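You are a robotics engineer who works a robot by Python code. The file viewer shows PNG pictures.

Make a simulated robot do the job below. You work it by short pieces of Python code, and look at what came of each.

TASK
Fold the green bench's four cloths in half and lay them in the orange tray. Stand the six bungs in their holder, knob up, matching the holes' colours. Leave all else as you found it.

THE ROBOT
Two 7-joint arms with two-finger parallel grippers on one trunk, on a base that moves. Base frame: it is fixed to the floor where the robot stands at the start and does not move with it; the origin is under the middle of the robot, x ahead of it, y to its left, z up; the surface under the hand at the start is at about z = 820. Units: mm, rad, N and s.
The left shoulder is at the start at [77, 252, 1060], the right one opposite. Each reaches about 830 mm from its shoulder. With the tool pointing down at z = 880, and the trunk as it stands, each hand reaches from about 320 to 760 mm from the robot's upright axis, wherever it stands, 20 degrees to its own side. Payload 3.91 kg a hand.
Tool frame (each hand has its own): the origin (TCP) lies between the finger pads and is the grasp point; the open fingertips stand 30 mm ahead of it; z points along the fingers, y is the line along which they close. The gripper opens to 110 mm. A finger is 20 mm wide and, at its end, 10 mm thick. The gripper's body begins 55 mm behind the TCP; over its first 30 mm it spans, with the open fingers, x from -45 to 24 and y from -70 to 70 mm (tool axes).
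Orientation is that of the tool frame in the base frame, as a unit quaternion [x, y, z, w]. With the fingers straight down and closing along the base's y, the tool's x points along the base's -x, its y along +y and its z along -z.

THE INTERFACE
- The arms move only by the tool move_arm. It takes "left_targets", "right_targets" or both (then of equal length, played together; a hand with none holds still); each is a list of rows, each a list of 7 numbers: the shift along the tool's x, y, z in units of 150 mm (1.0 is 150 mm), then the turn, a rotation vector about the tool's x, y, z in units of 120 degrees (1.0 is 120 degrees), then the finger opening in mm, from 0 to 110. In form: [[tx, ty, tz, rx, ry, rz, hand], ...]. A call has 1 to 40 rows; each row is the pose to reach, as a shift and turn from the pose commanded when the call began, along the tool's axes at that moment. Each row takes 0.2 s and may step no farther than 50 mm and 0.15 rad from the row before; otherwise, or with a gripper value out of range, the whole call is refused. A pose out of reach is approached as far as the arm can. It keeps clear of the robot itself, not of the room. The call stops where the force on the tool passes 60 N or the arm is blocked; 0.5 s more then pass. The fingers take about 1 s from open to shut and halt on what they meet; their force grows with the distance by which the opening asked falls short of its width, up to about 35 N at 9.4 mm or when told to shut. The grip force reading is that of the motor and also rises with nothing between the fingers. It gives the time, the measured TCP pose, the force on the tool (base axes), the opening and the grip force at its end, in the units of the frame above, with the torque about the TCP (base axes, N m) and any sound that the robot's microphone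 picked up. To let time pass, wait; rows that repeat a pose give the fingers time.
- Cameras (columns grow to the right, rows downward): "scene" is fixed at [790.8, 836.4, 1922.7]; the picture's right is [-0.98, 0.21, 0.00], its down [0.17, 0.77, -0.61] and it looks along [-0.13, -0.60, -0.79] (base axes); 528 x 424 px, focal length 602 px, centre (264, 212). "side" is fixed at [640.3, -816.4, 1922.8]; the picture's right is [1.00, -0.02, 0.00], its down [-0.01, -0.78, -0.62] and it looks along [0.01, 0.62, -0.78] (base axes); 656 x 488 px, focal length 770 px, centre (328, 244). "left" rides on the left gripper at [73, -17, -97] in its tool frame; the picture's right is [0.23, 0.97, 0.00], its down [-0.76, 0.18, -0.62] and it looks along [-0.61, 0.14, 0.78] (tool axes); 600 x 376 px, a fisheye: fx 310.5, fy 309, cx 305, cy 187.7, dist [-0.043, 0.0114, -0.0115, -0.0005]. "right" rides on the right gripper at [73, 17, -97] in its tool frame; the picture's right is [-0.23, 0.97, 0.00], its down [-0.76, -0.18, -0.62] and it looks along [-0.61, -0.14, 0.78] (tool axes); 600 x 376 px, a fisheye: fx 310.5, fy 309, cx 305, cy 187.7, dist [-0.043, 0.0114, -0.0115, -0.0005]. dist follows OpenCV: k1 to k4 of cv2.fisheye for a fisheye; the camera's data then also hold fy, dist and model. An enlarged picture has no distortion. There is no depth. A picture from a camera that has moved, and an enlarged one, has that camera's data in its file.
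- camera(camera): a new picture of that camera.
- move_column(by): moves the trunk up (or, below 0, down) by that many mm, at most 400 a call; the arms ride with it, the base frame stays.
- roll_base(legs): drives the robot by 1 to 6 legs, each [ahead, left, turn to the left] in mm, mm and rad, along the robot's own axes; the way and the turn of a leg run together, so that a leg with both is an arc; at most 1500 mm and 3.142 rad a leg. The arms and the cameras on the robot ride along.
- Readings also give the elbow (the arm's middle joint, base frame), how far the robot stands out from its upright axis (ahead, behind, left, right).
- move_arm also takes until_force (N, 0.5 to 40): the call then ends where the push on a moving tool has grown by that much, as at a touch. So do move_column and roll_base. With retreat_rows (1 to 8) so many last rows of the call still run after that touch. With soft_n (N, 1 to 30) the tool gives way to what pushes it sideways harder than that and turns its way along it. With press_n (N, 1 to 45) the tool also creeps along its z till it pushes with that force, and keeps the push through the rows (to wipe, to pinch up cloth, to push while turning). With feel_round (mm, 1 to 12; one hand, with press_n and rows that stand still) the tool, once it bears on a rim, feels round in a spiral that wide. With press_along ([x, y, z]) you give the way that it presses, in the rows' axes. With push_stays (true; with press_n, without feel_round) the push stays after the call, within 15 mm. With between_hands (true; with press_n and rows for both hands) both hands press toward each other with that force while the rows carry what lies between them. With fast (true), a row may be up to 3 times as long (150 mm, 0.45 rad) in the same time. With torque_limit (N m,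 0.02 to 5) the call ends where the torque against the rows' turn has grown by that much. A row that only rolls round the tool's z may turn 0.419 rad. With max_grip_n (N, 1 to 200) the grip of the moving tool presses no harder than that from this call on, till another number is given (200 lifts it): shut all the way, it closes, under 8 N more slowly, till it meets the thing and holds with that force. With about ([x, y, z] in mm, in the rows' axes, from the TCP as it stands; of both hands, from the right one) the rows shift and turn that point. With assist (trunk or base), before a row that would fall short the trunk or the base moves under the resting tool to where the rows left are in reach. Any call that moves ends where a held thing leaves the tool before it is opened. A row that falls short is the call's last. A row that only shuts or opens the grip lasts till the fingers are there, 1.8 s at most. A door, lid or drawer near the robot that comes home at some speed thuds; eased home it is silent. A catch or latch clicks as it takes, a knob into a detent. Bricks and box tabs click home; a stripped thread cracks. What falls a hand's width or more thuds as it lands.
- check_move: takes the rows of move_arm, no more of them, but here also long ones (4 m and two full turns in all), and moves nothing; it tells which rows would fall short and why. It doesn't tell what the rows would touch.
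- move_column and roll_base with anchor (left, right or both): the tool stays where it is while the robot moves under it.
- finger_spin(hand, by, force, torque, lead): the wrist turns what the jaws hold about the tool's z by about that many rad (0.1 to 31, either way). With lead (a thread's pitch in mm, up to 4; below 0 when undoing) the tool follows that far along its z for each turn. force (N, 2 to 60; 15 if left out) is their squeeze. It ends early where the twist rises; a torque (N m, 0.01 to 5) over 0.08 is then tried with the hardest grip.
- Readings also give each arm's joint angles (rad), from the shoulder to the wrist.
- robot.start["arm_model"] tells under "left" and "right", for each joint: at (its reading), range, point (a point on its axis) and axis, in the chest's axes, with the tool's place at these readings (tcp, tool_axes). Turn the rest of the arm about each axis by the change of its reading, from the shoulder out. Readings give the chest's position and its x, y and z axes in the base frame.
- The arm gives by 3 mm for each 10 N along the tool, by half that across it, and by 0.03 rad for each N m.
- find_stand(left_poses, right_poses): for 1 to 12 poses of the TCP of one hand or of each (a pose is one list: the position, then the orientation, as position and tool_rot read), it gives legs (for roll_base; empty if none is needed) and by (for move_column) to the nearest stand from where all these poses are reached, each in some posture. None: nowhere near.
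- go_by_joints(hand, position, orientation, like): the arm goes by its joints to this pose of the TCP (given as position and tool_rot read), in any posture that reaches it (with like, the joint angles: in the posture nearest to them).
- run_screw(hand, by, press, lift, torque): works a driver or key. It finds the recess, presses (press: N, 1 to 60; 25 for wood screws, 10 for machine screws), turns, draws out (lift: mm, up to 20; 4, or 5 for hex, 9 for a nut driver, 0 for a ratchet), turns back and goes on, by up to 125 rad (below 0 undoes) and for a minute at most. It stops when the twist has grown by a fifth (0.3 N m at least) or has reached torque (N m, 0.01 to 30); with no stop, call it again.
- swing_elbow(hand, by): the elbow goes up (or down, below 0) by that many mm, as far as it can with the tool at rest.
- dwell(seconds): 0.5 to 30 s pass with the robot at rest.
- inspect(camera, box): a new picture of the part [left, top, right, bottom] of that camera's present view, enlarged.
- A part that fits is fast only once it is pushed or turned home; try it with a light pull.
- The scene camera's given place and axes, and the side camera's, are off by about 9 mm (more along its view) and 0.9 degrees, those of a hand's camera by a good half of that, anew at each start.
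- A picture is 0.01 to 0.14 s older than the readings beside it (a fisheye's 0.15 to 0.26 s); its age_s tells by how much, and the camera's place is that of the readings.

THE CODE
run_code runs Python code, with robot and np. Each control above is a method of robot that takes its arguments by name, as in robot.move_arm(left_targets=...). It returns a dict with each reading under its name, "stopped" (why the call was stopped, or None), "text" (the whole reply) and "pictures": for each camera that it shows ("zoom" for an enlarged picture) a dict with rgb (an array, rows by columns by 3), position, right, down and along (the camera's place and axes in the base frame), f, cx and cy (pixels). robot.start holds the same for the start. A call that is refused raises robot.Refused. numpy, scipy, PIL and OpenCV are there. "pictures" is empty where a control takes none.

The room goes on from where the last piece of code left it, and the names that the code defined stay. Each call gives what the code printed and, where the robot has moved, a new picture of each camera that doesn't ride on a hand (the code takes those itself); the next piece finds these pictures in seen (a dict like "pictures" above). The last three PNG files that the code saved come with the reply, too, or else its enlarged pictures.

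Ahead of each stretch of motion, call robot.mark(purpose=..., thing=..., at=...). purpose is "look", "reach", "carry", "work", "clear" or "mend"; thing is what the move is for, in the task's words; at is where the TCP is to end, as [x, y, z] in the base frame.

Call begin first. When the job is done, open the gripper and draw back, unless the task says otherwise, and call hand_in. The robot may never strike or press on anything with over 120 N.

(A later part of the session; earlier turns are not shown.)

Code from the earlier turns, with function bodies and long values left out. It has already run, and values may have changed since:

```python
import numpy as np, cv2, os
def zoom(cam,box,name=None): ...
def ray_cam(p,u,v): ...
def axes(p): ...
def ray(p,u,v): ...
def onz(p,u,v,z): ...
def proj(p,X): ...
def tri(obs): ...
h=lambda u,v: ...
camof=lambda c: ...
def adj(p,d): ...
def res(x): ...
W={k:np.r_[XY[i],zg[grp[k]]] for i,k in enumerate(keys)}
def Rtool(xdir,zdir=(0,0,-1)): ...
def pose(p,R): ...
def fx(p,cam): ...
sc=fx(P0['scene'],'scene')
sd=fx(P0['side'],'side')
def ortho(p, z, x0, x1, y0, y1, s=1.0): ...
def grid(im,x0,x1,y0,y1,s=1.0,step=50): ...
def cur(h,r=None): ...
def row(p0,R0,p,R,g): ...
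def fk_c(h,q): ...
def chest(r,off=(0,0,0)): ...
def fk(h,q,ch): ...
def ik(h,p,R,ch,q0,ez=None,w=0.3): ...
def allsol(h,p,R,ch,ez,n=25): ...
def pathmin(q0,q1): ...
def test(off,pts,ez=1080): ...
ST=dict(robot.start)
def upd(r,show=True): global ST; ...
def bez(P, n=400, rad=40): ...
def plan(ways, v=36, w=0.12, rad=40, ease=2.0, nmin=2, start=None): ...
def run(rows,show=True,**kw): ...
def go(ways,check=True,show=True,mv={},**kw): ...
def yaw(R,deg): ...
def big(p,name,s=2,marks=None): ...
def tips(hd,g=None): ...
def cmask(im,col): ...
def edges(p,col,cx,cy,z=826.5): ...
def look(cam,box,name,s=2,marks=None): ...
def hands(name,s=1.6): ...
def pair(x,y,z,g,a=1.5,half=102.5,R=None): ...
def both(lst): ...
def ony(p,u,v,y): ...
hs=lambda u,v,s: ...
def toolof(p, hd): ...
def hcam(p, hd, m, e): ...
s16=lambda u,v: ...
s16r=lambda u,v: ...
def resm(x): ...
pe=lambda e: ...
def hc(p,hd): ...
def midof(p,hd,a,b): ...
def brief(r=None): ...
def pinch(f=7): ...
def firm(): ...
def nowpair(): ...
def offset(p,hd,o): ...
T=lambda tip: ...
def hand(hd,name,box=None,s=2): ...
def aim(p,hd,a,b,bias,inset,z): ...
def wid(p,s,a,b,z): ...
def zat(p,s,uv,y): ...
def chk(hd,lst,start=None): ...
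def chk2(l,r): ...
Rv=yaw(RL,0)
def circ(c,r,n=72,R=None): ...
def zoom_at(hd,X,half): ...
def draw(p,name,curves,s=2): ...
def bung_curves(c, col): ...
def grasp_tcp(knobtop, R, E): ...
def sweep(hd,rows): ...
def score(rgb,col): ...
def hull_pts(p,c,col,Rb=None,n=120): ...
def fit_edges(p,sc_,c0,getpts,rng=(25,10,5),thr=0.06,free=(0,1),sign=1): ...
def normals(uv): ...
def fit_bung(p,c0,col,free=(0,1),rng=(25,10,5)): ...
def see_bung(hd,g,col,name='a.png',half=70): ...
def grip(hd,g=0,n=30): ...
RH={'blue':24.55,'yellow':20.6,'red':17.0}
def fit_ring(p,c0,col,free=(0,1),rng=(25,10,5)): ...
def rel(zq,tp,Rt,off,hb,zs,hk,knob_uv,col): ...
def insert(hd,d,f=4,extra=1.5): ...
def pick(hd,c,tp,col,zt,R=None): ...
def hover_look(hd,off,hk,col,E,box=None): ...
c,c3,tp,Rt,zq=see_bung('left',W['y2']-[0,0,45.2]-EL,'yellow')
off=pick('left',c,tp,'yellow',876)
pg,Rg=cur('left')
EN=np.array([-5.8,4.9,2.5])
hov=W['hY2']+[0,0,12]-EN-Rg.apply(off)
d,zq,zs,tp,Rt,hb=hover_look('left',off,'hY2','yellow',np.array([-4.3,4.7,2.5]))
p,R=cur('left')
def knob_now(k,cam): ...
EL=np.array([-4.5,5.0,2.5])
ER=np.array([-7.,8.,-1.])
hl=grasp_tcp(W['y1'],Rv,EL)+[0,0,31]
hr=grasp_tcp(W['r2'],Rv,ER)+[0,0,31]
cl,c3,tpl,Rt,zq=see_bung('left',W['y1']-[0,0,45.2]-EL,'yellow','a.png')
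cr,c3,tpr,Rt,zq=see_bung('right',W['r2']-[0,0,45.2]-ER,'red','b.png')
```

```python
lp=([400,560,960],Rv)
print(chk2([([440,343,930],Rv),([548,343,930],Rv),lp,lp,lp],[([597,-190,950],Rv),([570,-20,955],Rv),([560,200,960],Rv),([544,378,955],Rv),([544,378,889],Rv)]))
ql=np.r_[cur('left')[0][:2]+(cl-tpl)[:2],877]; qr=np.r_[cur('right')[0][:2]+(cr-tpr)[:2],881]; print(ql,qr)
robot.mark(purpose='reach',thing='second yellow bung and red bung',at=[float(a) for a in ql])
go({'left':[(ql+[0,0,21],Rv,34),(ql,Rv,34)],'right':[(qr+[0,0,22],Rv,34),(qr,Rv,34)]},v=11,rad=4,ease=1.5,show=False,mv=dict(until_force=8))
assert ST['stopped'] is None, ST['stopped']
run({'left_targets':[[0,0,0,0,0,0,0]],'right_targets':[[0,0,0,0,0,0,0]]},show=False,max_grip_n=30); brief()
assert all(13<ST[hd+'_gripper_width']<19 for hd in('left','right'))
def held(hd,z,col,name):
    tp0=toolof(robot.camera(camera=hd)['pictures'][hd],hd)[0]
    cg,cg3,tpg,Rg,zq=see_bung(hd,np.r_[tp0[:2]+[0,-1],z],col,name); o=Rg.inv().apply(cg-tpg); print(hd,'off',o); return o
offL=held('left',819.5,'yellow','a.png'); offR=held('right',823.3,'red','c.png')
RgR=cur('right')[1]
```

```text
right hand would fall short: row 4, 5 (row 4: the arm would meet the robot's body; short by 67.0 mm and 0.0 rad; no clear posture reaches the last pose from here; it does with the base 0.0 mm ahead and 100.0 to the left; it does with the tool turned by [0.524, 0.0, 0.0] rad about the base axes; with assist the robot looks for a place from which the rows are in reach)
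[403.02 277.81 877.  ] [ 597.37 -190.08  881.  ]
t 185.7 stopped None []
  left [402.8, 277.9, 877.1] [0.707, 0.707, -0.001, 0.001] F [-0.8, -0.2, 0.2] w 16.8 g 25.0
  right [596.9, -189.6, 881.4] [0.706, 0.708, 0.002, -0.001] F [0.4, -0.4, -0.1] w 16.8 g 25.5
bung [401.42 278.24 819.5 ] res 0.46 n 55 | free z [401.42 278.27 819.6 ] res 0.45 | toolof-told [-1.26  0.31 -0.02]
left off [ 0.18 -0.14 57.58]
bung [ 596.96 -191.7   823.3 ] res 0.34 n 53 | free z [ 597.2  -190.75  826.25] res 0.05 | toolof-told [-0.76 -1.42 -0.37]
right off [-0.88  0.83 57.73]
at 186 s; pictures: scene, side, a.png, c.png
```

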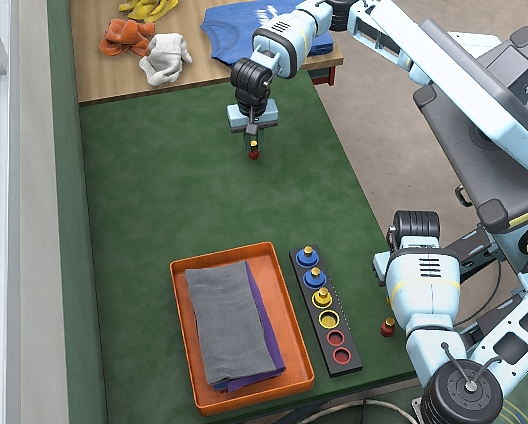

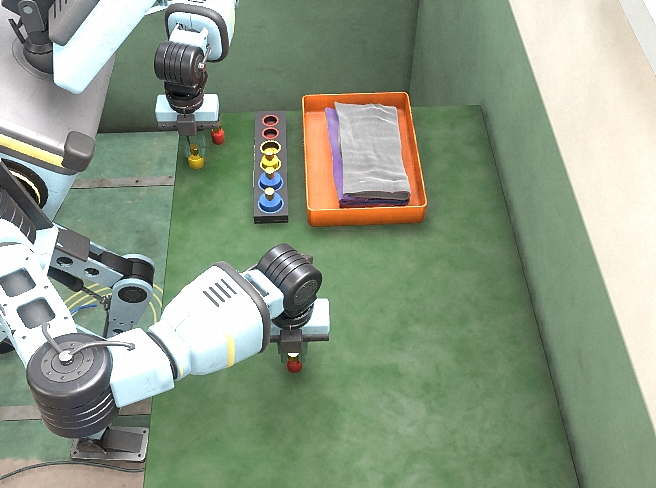

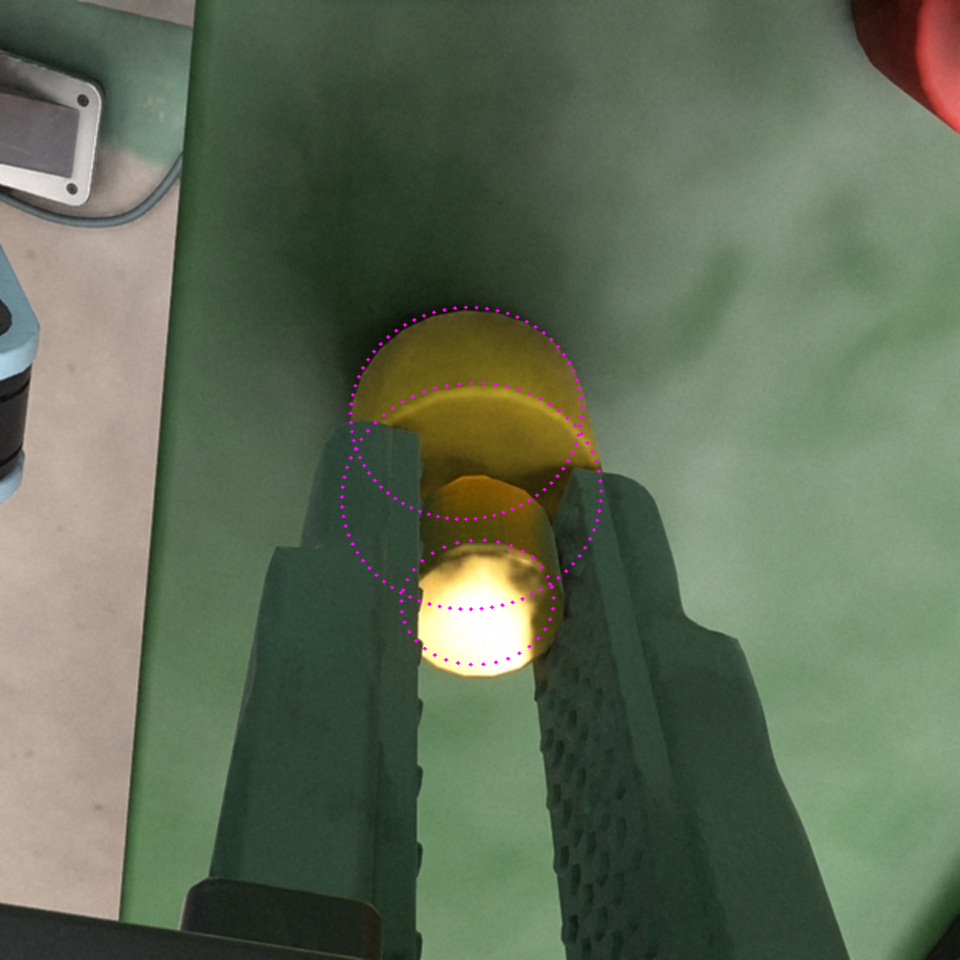

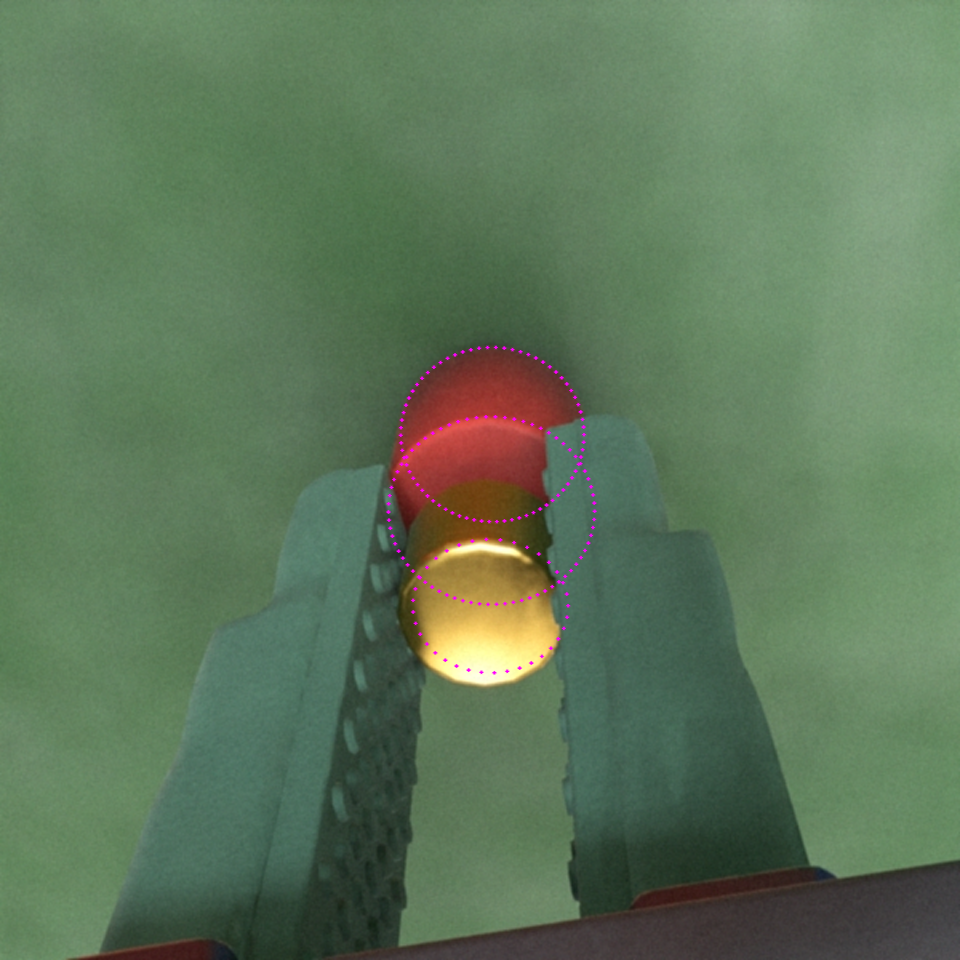

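```python
pg,Rg=cur('left'); pr,Rr=cur('right'); EN=np.array([-6.8,4.8,2.0])
hov=W['hY1']+[0,0,12]-EN-Rg.apply(offL); print(hov)
robot.mark(purpose='carry',thing='second yellow bung',at=[float(a) for a in hov-[0,0,23]])
go({'left':[(pg+[0,0,48],Rg,0),(np.r_[hov[:2]+[-6,0],927],Rg,0),(hov,Rg,0)],'right':[(pr+[0,0,35],Rr,0),(pr+[0,0,65],Rr,0),(pr+[0,0,72],Rr,0)]},v=26,rad=22,ease=2,show=False); brief()
d,zq,zs,tp,Rt,hb=hover_look('left',offL,'hY1','yellow',np.array([-5.5,4.8,2.2]))
```

```text
[551.6  300.02 908.23]
t 188.1 stopped None []
  left [551.4, 300.0, 907.7] [0.707, 0.707, 0.001, -0.001] F [-0.5, -0.1, -0.2] w 16.8 g 25.0
  right [597.3, -190.0, 953.1] [0.706, 0.708, 0.002, -0.001] F [0.3, -1.1, -1.0] w 16.8 g 24.8
ring [548.99 300.72 838.44] 0.48 76 free z [548.91 301.05 839.54] 0.05 | true-told [-4.33  4.11  2.2 ] | bung-hole [ 0.82 -0.13 11.95]
at 188 s; pictures: scene, side, a.png, b.png
```

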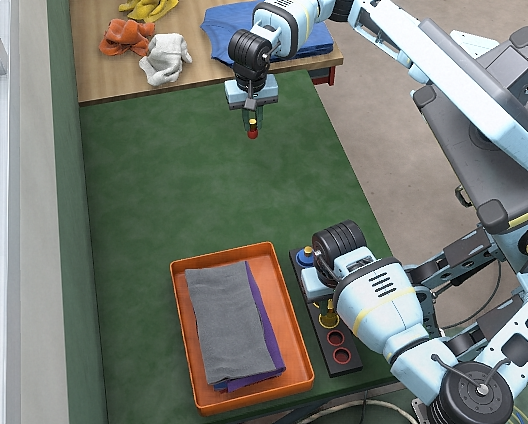

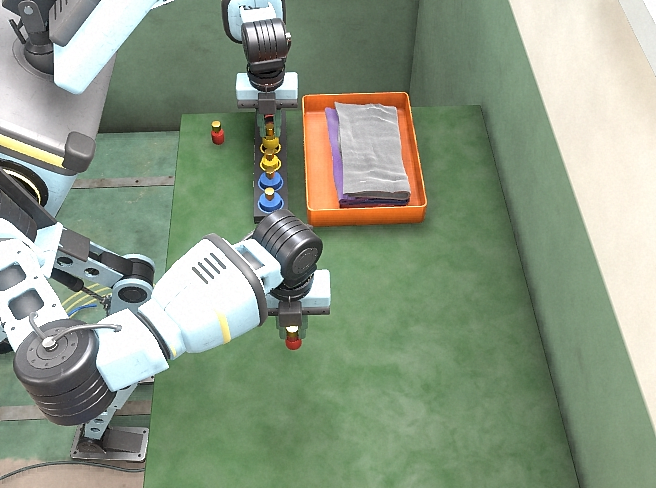

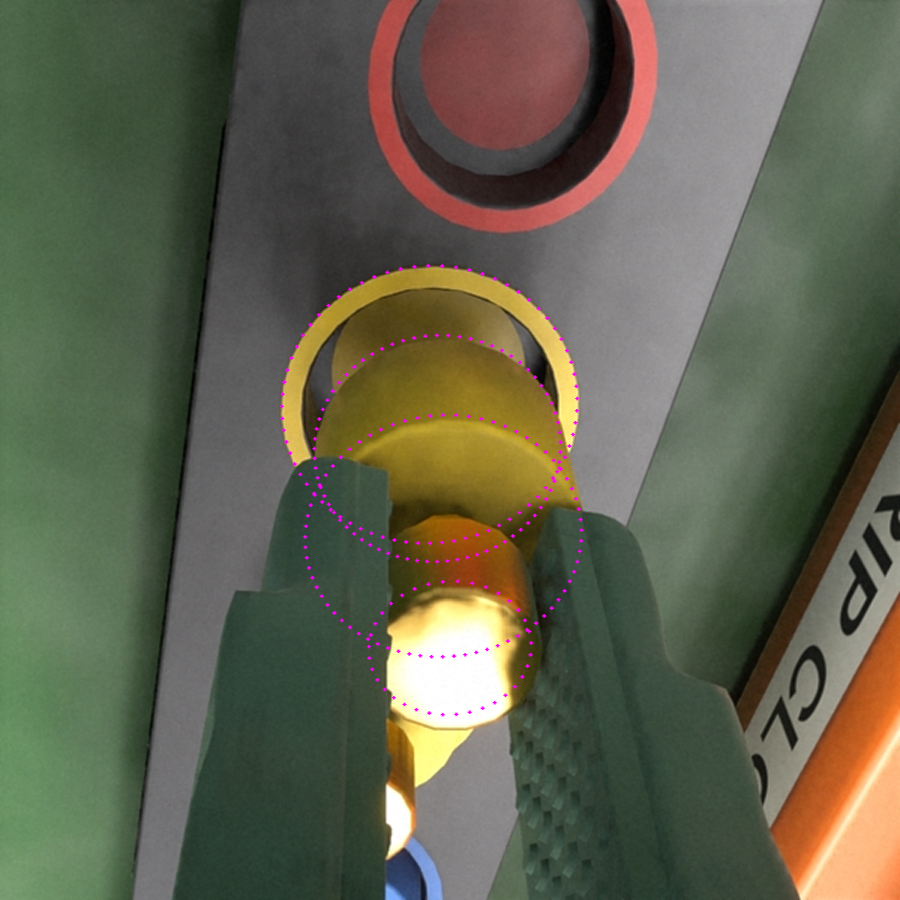

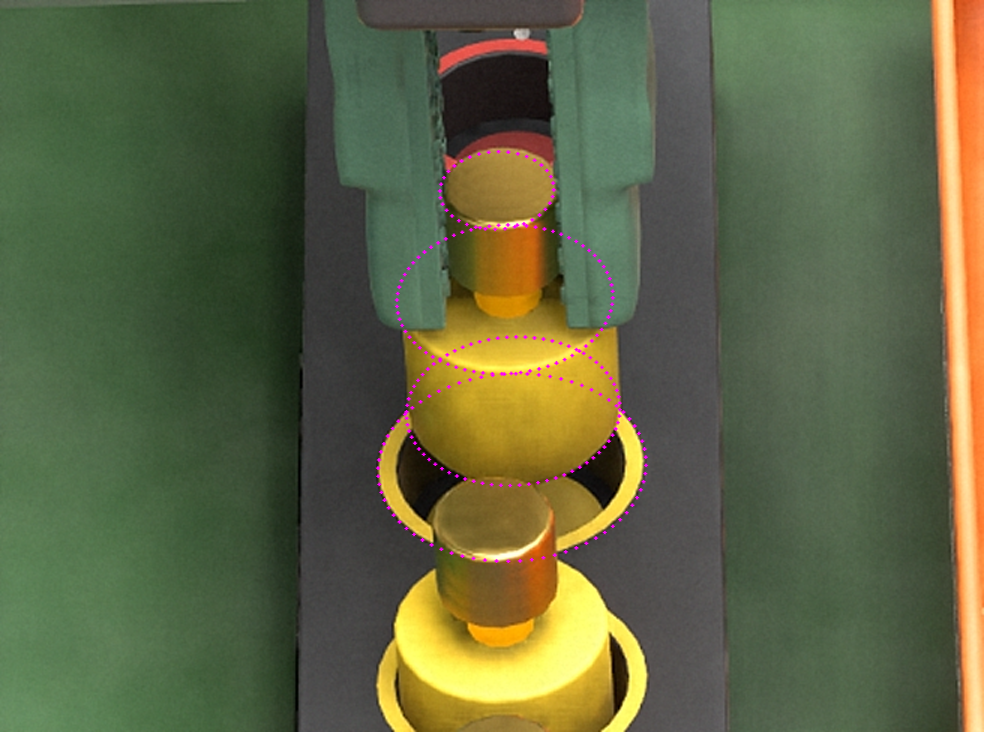

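```python
sunk=insert('left',np.array([1.1,0.0,12.0]),extra=-1.0)
assert sunk>9
p,R=cur('left')
robot.mark(purpose='clear',thing='second yellow bung',at=[float(p[0]),float(p[1]),928])
run({'left_targets':[[0,0,0,0,0,0,34]]},show=False)
EL=np.array([-6.5,4.5,2.0])
Gp=grasp_tcp(W['r1'],Rv,EL); hov=Gp+[0,0,31]
robot.mark(purpose='reach',thing='near red bung',at=[float(a) for a in Gp])
go({'left':[(p+[0,0,44],R,34),(hov+[8,-4,20],Rv,34),(hov,Rv,34)]},v=26,rad=14,ease=2,show=False); brief()
zs1=look('side',[235,105,305,225],'b.png',1.6)
c,c3,tp,Rt,zq=see_bung('left',W['r1']-[0,0,45.2]-np.array([-5.5,4.5,2.0]),'red')
```

```text
t 190.3 stopped stopped in row 7 (left hand): the force on the tool changed by as much as was asked; the commanded pose now lies on the row's line, as far along as the tool got []
  left [550.2, 299.8, 884.6] [0.706, 0.708, -0.003, 0.001] F [-0.7, -0.3, 0.7] w 16.8 g 25.3
  right [597.1, -190.0, 952.8] [0.706, 0.708, 0.002, -0.001] F [0.2, -0.8, -0.8] w 16.8 g 24.5
underside below the holder top by 11.1
t 193.0 stopped None []
  left [441.0, 343.2, 908.5] [0.706, 0.708, 0.0, 0.0] F [-0.5, -0.3, 0.6] w 33.8 g 0.1
  right [597.2, -190.1, 952.9] [0.706, 0.708, 0.002, -0.001] F [0.4, -0.9, -1.1] w 16.8 g 24.7
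bung [437.27 346.17 819.29] res 0.78 n 87 | free z [437.83 344.67 814.26] res 0.04 | toolof-told [-1.42  0.08 -0.02]
at 193 s; pictures: scene, side, b.png, a.png
```

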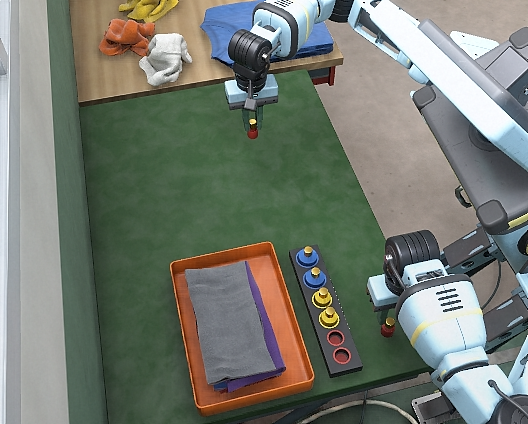

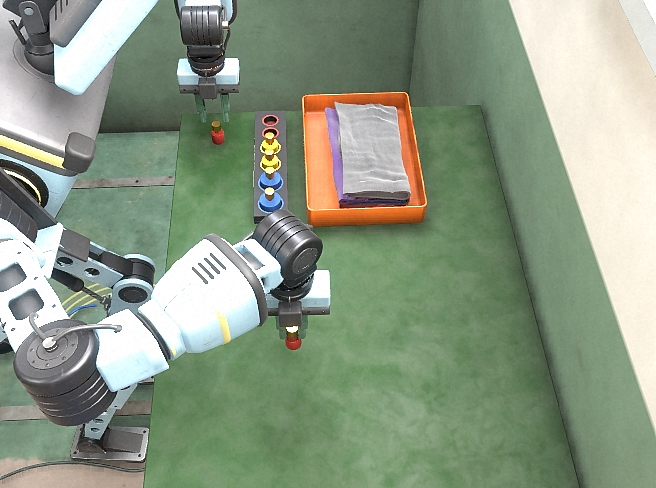

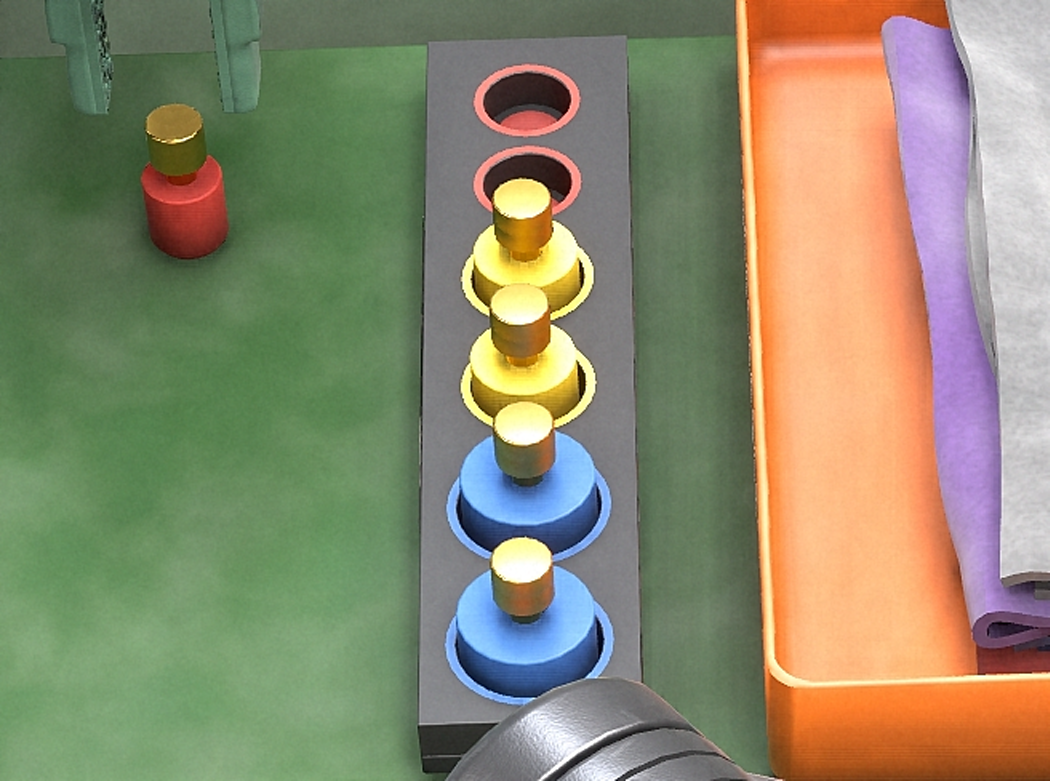

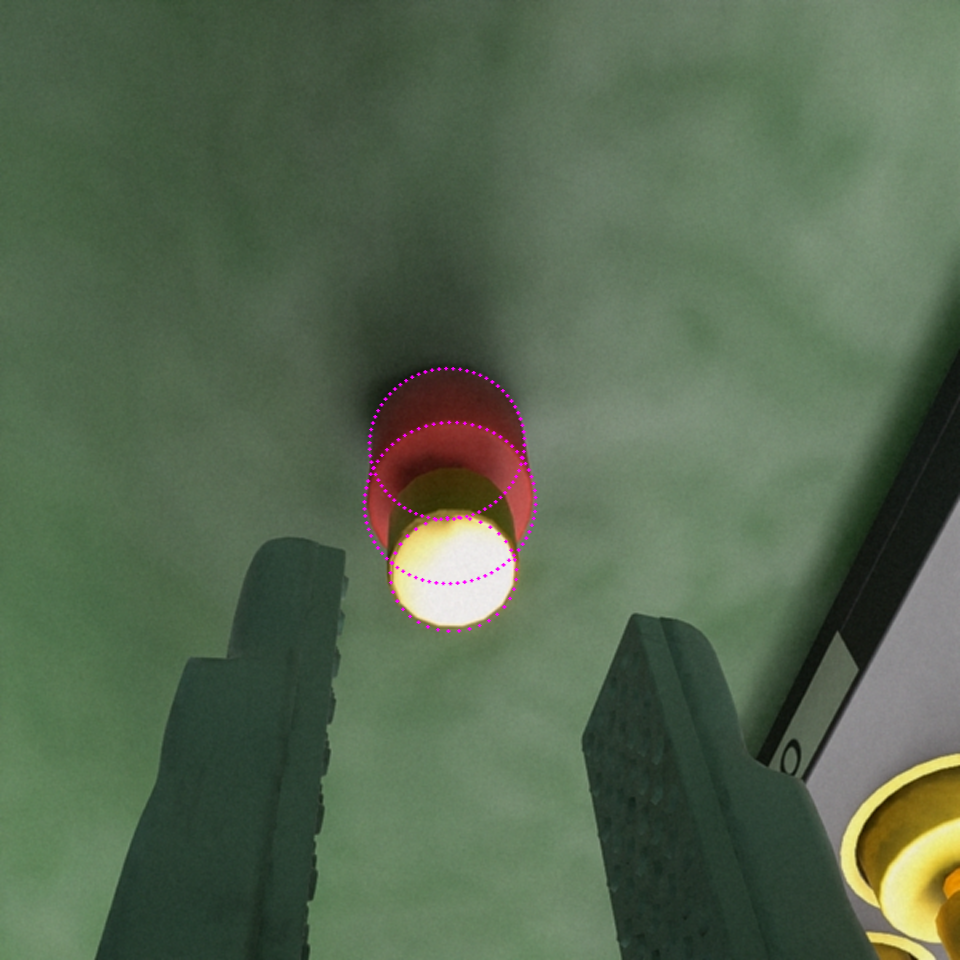

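```python
offL=pick('left',c,tp,'red',876.5)
pg,Rg=cur('left'); EN=np.array([-5.3,4.0,2.2])
hov=W['hR2']+[0,0,12]-EN-Rg.apply(offL); print(hov)
robot.mark(purpose='carry',thing='near red bung',at=[float(a) for a in hov-[0,0,23]])
go({'left':[(pg+[0,0,48],Rg,0),(np.r_[hov[:2]+[-6,0],927],Rg,0),(hov,Rg,0)]},v=24,rad=22,ease=2,show=False); brief()
d,zq,zs,tp,Rt,hb=hover_look('left',offL,'hR2','red',np.array([-4.3,4.1,2.2]))
```

```text
t 196.0 stopped None []
  left [439.2, 346.2, 875.8] [0.709, 0.705, 0.001, -0.001] F [-0.4, -0.2, 0.4] w 16.8 g 25.0
  right [597.2, -190.0, 952.8] [0.706, 0.708, 0.002, -0.001] F [0.3, -0.8, -0.9] w 16.8 g 24.9
bung [439.61 343.16 819.29] res 0.10 n 51 | free z [439.62 343.17 819.31] res 0.47 | toolof-told [-1.26  0.04  0.04]
off [-3.13  1.63 56.55]
[547.2 346.4 907. ]
t 198.2 stopped None []
  left [547.2, 346.9, 907.1] [0.709, 0.705, 0.001, -0.002] F [-0.4, 0.1, -0.2] w 16.8 g 24.8
  right [597.2, -190.0, 952.9] [0.706, 0.708, 0.002, -0.001] F [0.4, -0.6, -0.6] w 16.8 g 24.9
ring [548.15 343.01 838.44] 0.14 78 free z [548.18 342.94 838.21] 0.16 | true-told [-4.64  4.41  2.2 ] | bung-hole [-0.89  1.08 11.86]
at 198 s; pictures: scene, side, c.png, a.png, b.png
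```

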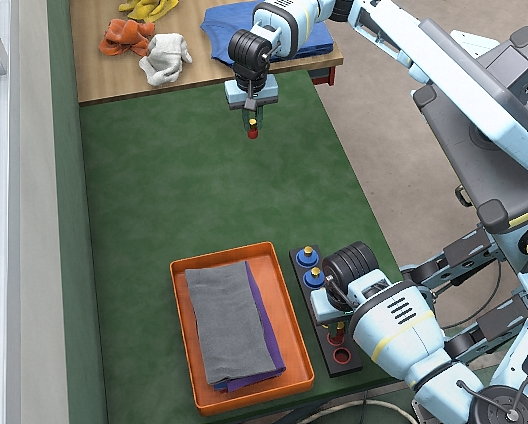

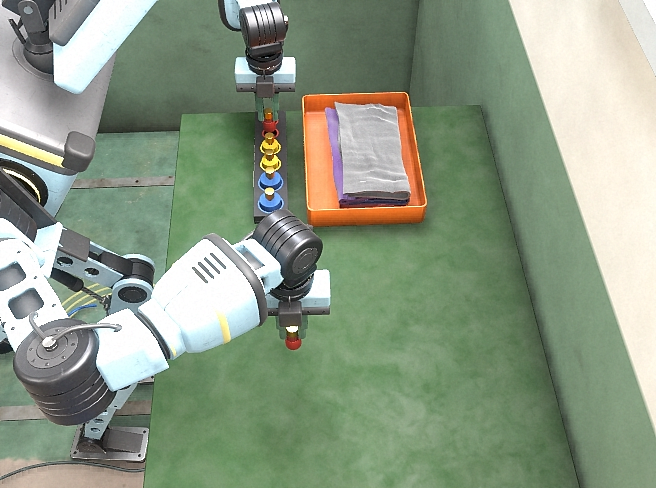

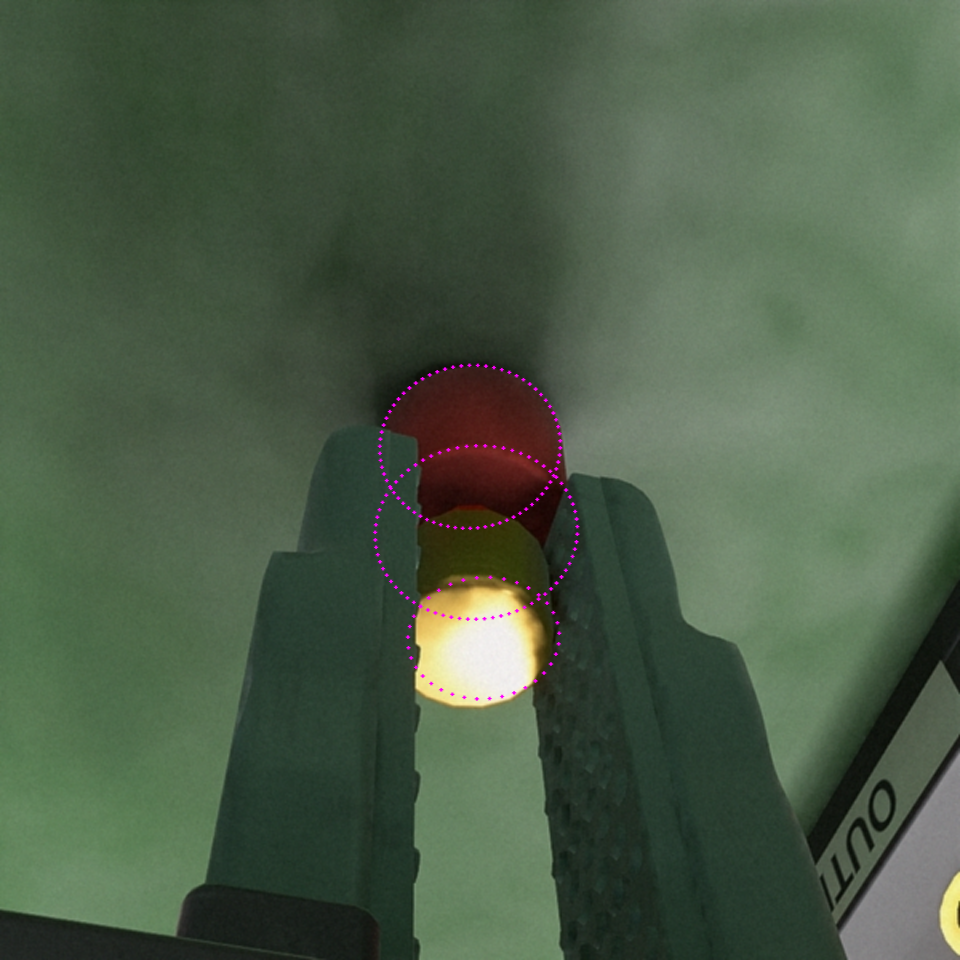

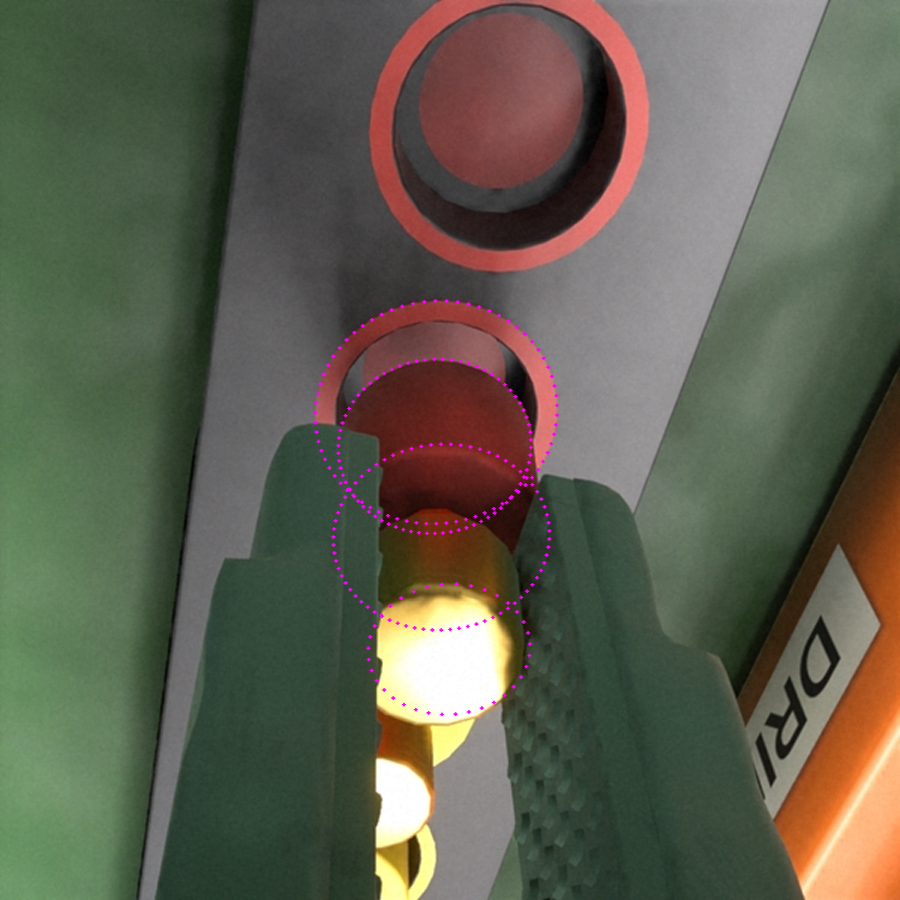

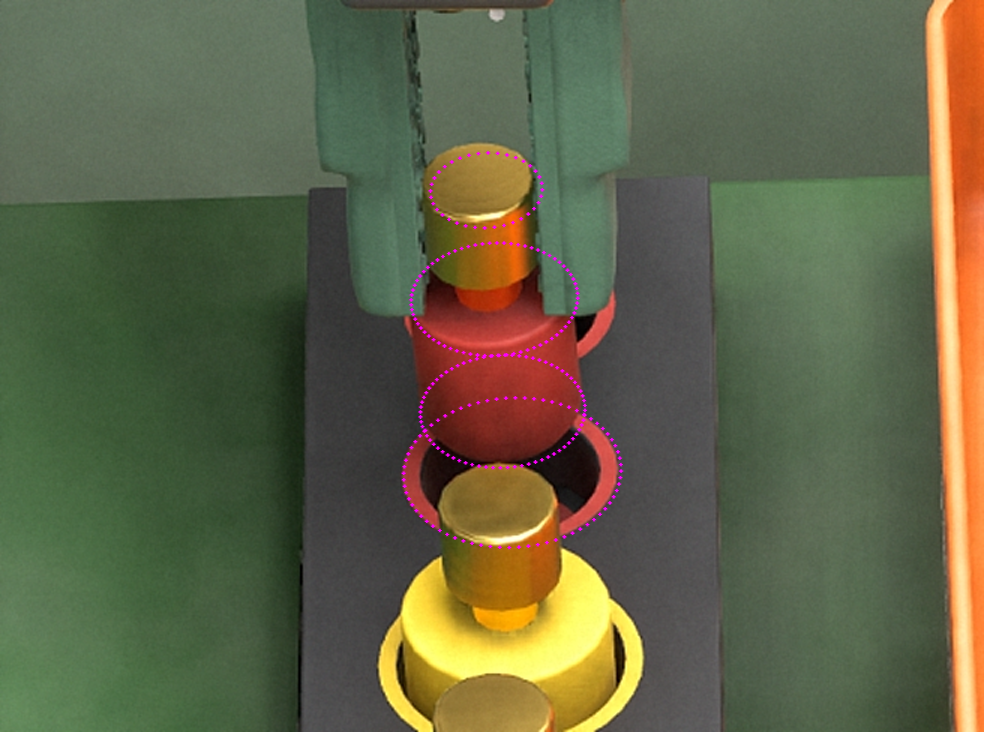

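```python
sunk=insert('left',np.array([-1.0,1.2,12.6]),extra=-1.0)
assert sunk>9
p,R=cur('left'); pr,Rr=cur('right')
robot.mark(purpose='clear',thing='near red bung',at=[500,520,975])
run({'left_targets':[[0,0,0,0,0,0,34]]},show=False)
robot.mark(purpose='carry',thing='last red bung',at=[544,380,890])
go({'left':[(p+[0,0,55],R,34),([510,500,970],Rv,50),([500,525,975],Rv,60)],'right':[(pr+[-5,45,3],RgR,0),([555,160,958],RgR,0),([543,245,958],RgR,0)]},v=36,rad=30,ease=2,show=False); brief()
upd(robot.roll_base(legs=[[0,135,0]]),False); brief(); print(ST['robot x, y, heading'])
zc=look('scene',[280,230,380,390],'b.png',2.2)
Ra=hand('right','c.png')
```

```text
t 200.3 stopped stopped in row 7 (left hand): the force on the tool changed by as much as was asked; the commanded pose now lies on the row's line, as far along as the tool got []
  left [548.5, 345.5, 883.5] [0.709, 0.705, 0.001, -0.001] F [-0.3, -0.5, 0.9] w 16.8 g 24.7
  right [597.2, -190.0, 952.8] [0.706, 0.708, 0.002, -0.001] F [0.3, -0.6, -0.5] w 16.8 g 25.2
underside below the holder top by 11.0
t 204.4 stopped None []
  left [499.4, 524.6, 975.1] [0.706, 0.708, 0.001, 0.001] F [-0.5, -0.5, 0.2] w 58.8 g 0.0
  right [542.2, 245.3, 958.1] [0.706, 0.708, 0.002, -0.001] F [0.1, -0.7, -1.1] w 16.8 g 25.3
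t 206.5 stopped None []
  left [499.8, 660.4, 974.9] [0.706, 0.708, 0.001, 0.001] F [-0.4, -0.3, 0.2] w 58.8 g 0.0
  right [542.7, 380.5, 957.9] [0.706, 0.708, 0.002, -0.001] F [0.4, -0.2, -0.5] w 16.8 g 24.8
[90.4, 301.4, -0.006]
at 206 s; pictures: scene, side, b.png, c.png
```

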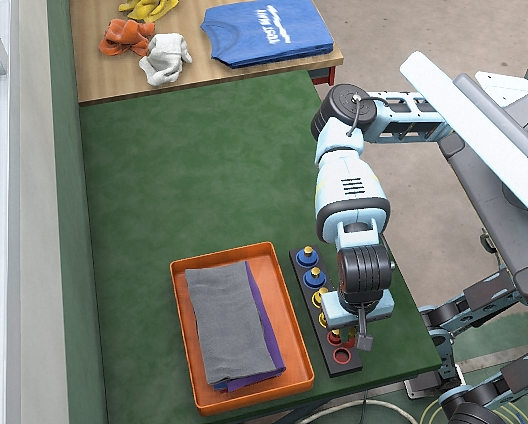

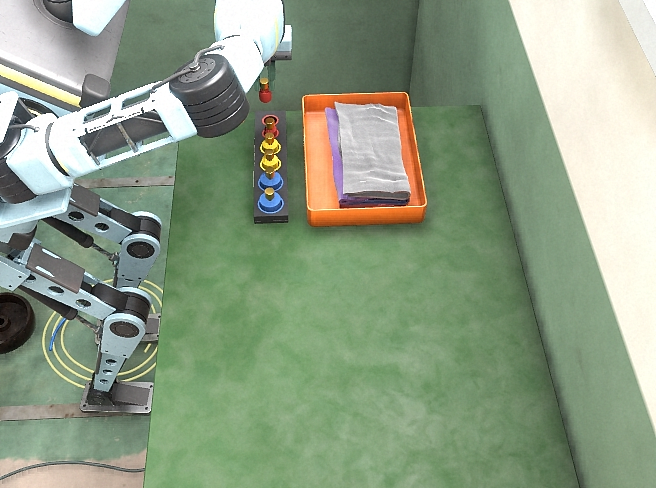

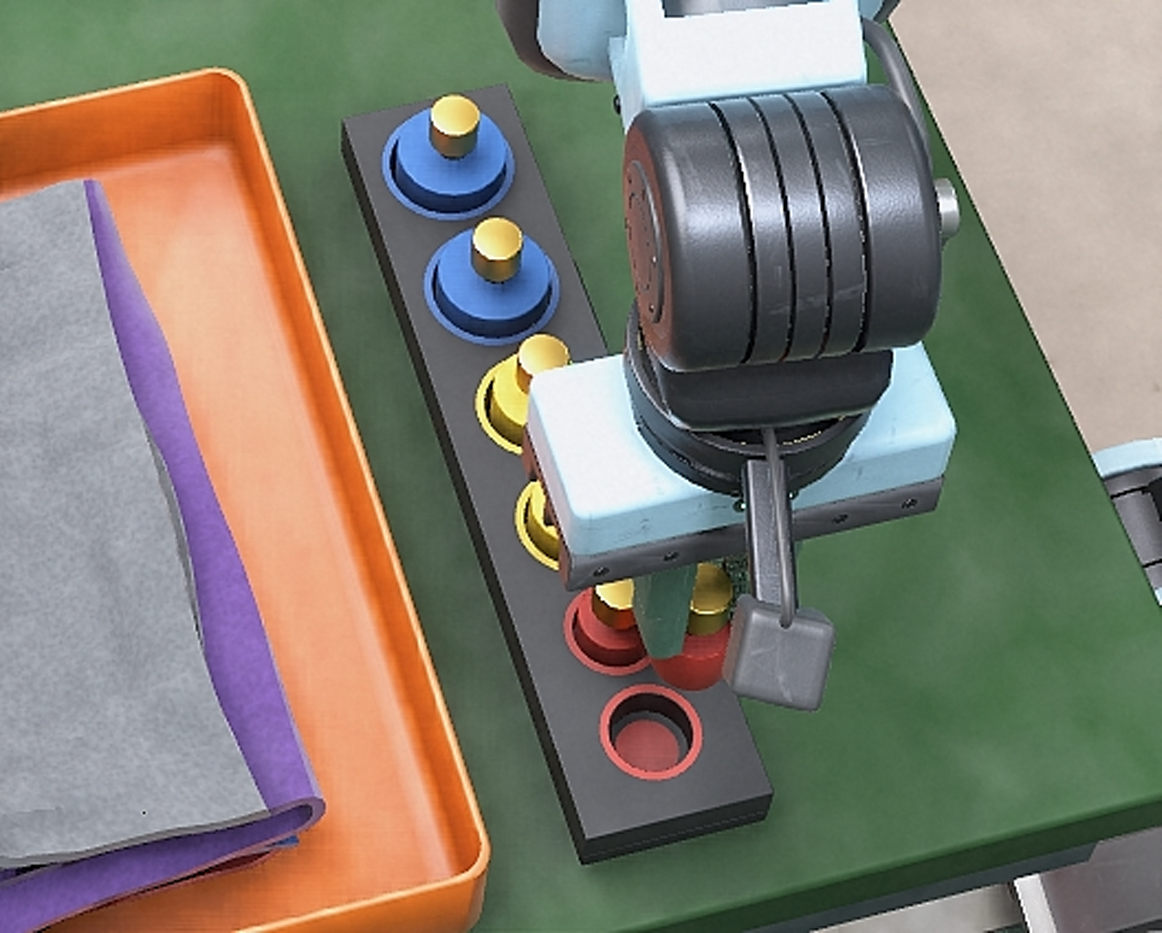

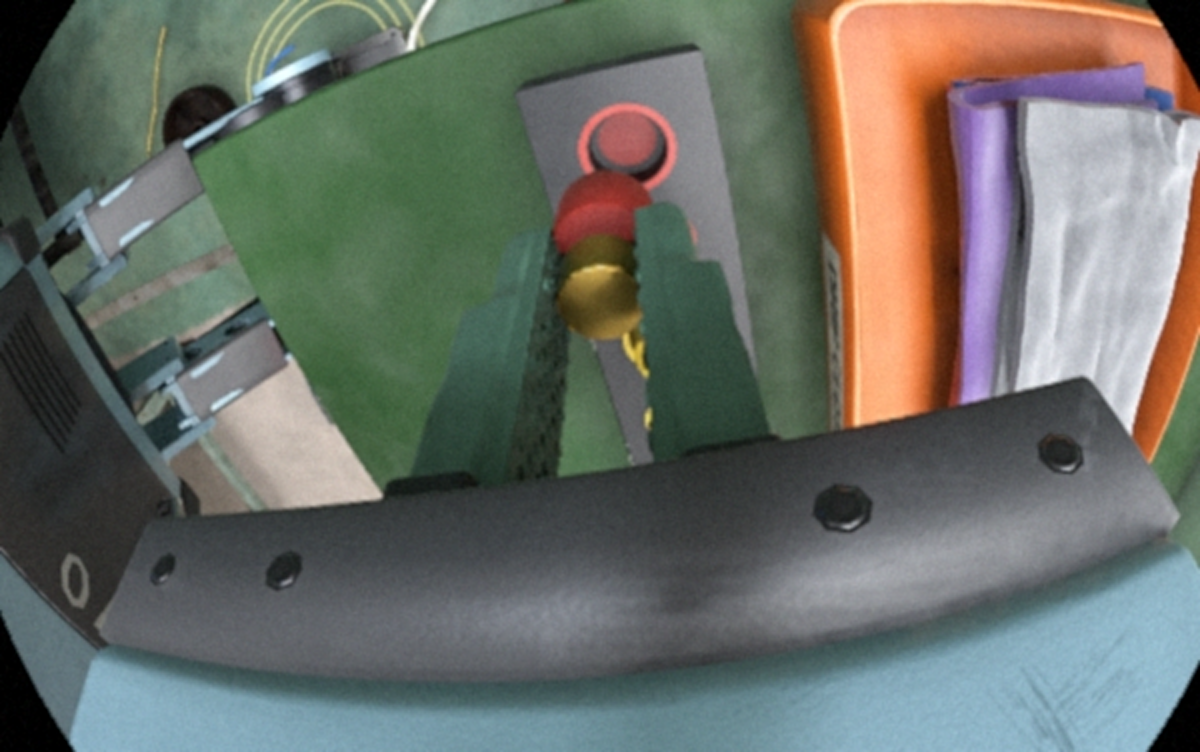

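```python
q=hc(Ra,'right'); g=onz(q,*h(628,148),842.5); print(g)
zq,tp,Rt=zoom_at('right',g,55)
Hh,r,n=fit_ring(zq,g,'red'); H3,r3,n3=fit_ring(zq,Hh,'red',free=(0,1,2),rng=(6,4)); B=tp+Rt.apply(offR)
print(Hh,r,n,'free z',H3,r3,'bung-hole',B-Hh)
p,R=cur('right'); hov=p-(B-Hh)+[0,0,13]; print(hov)
go({'right':[(hov+[0,0,22],RgR,0),(hov,RgR,0)]},v=16,rad=8,ease=1.5,show=False); brief()
ER=W['hR1']-Hh
d,zq,zs,tp,Rt,hb=hover_look('right',offR,'hR1','red',ER)
u,v=proj(sc,W['hR1']+[0,0,20]); zc=fx(zoom('scene',[int(u-30),int(v-25),int(u+30),int(v+25)]),'scene')
draw(zc,'c.png',bung_curves(d+W['hR1'],'red')+[circ(W['hR1'],RH['red'])],1.8)
```

```text
[550.13 378.27 842.5 ]
[550.11 377.9  842.5 ] 0.800199205237139 87 free z [550.23 378.89 847.  ] 0.01626253663392603 bung-hole [-7.38  0.58 57.55]
[550.08 379.92 913.35]
t 207.7 stopped None []
  left [499.9, 660.3, 975.1] [0.706, 0.708, 0.001, 0.001] F [-0.3, -0.1, 0.1] w 58.8 g 0.2
  right [550.1, 379.6, 913.5] [0.706, 0.708, 0.002, 0.0] F [0.4, -0.4, -0.9] w 16.8 g 24.7
ring [550.24 377.32 842.5 ] 0.01 72 free z [550.3  377.52 843.16] 0.06 | true-told [-7.98  8.48 -1.86] | bung-hole [-0.21  0.51 13.01]
at 208 s; pictures: scene, side, a.png, b.png, c.png
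```

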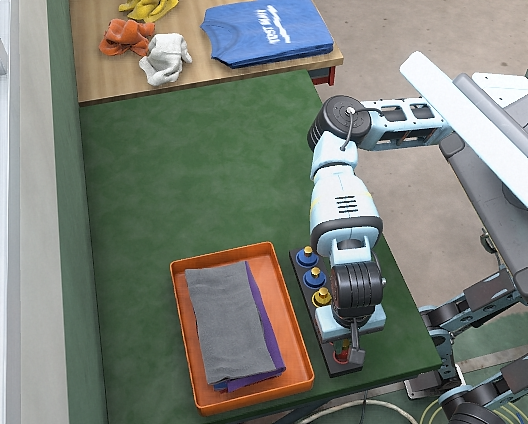

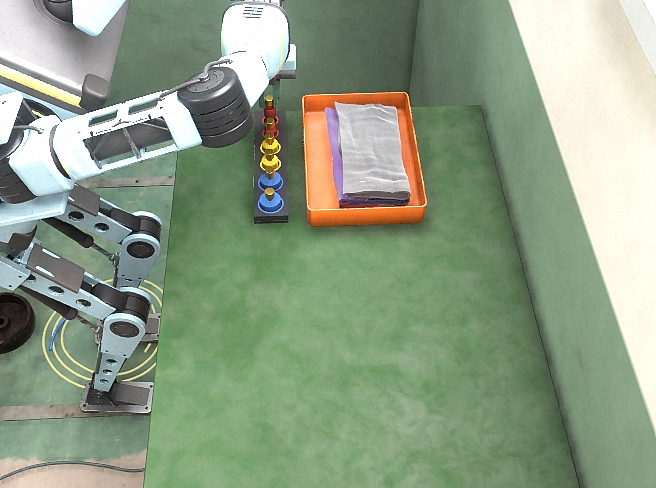

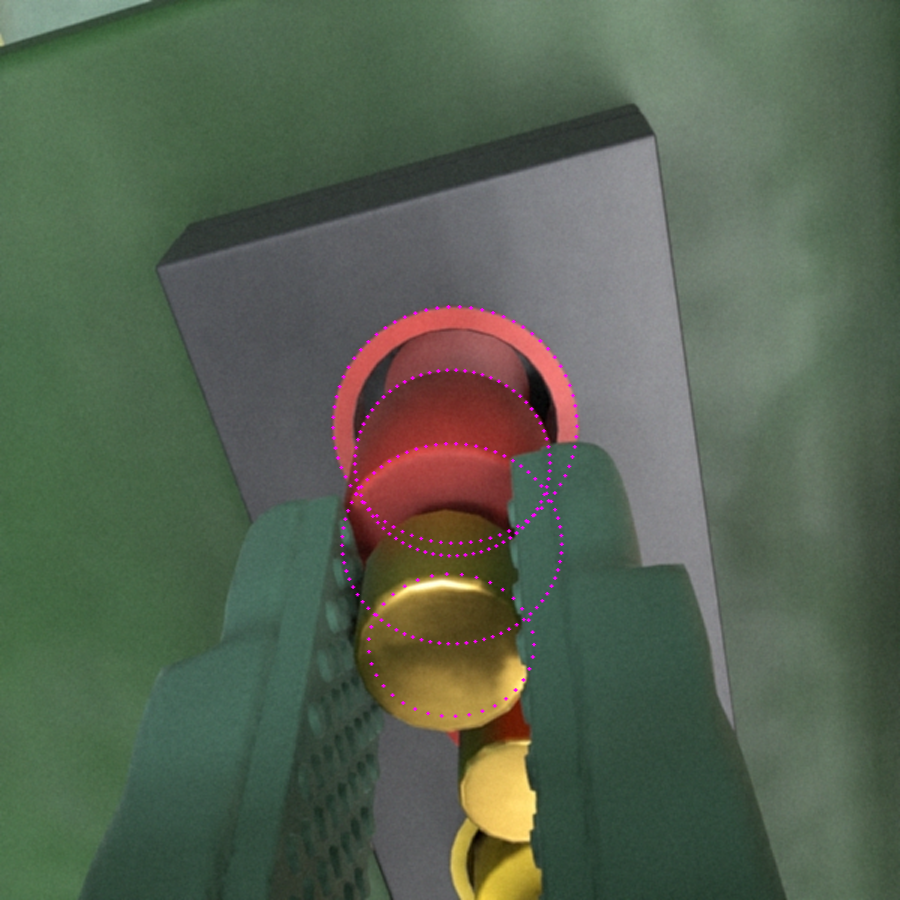

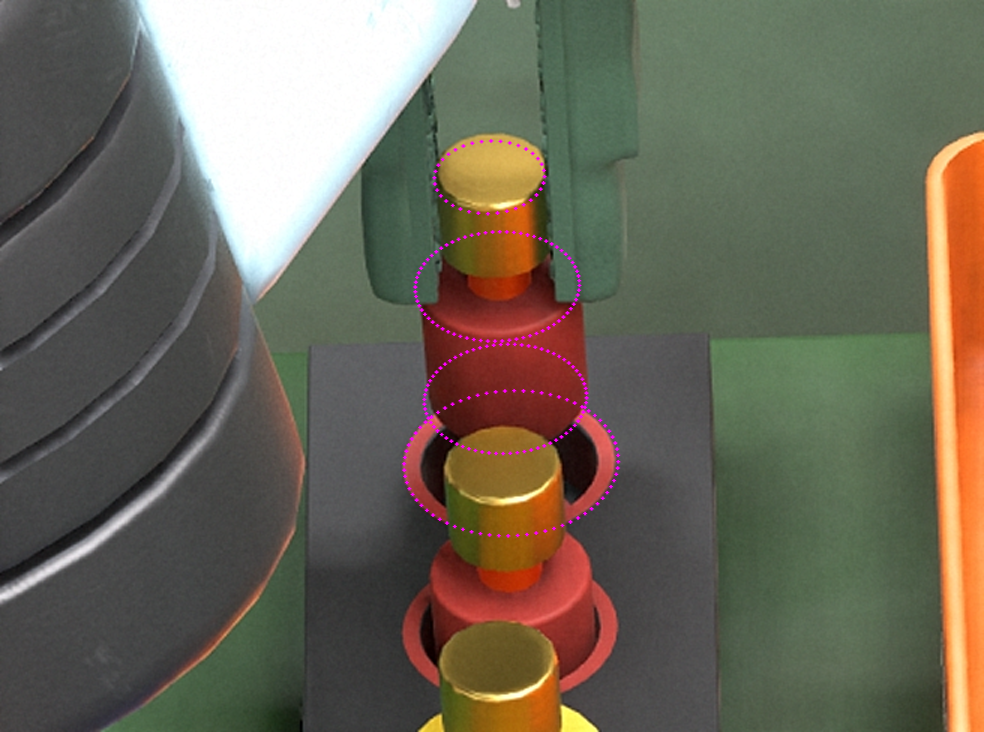

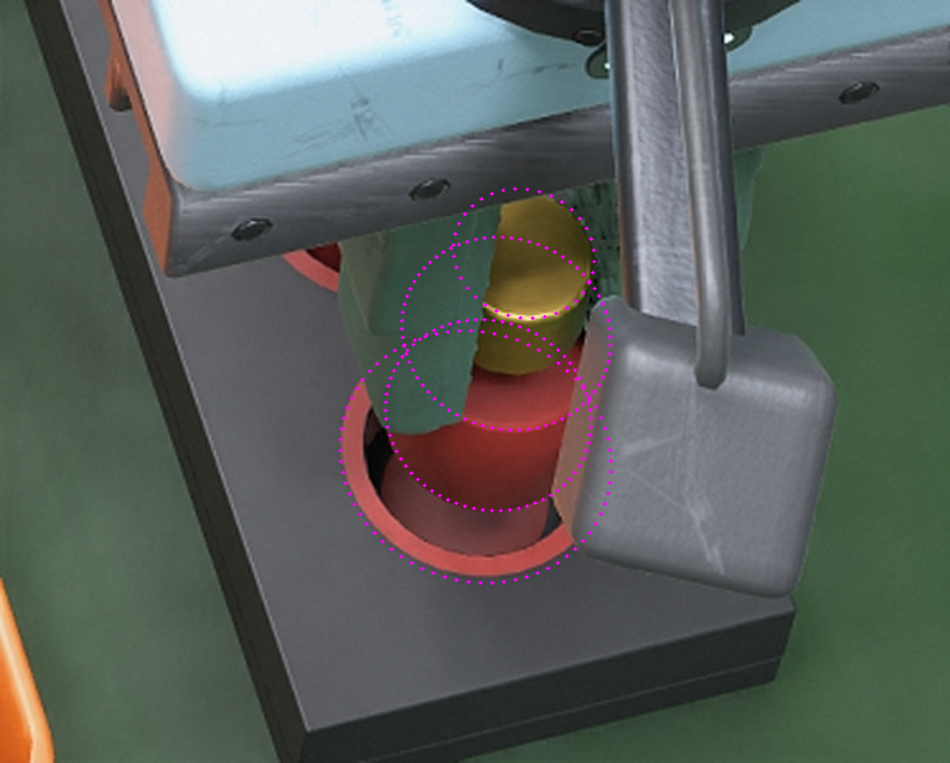

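```python
sunk=insert('right',np.array([0.1,0.9,13.4]),extra=-0.5)
assert sunk>9
p,R=cur('right')
robot.mark(purpose='clear',thing='last red bung',at=[480,40,1000])
run({'right_targets':[[0,0,0,0,0,0,36]]},show=False)
go({'right':[(p+[0,0,62],R,36),([525,300,990],Rv,60),([480,40,1000],Rv,90)]},v=36,rad=30,ease=2,show=False); brief()
zc=look('scene',[160,230,380,420],'a.png',2.2)
zs=look('side',[240,85,440,235],'b.png',1.8)
```

```text
t 209.8 stopped stopped in row 7 (right hand): the force on the tool changed by as much as was asked; the commanded pose now lies on the row's line, as far along as the tool got []
  left [499.8, 660.3, 975.1] [0.706, 0.708, 0.001, 0.001] F [-0.6, -0.4, 0.1] w 58.8 g 0.0
  right [550.3, 378.9, 889.2] [0.706, 0.708, 0.002, 0.0] F [0.2, -0.3, 0.4] w 16.8 g 24.9
underside below the holder top by 10.9
t 213.6 stopped None []
  left [499.8, 660.3, 975.1] [0.706, 0.708, 0.001, 0.001] F [-0.6, -0.4, 0.5] w 58.8 g 0.1
  right [479.8, 38.8, 999.2] [0.705, 0.709, 0.004, -0.003] F [0.1, -0.5, -0.4] w 89.0 g 0.1
at 214 s; pictures: scene, side, a.png, b.png
```

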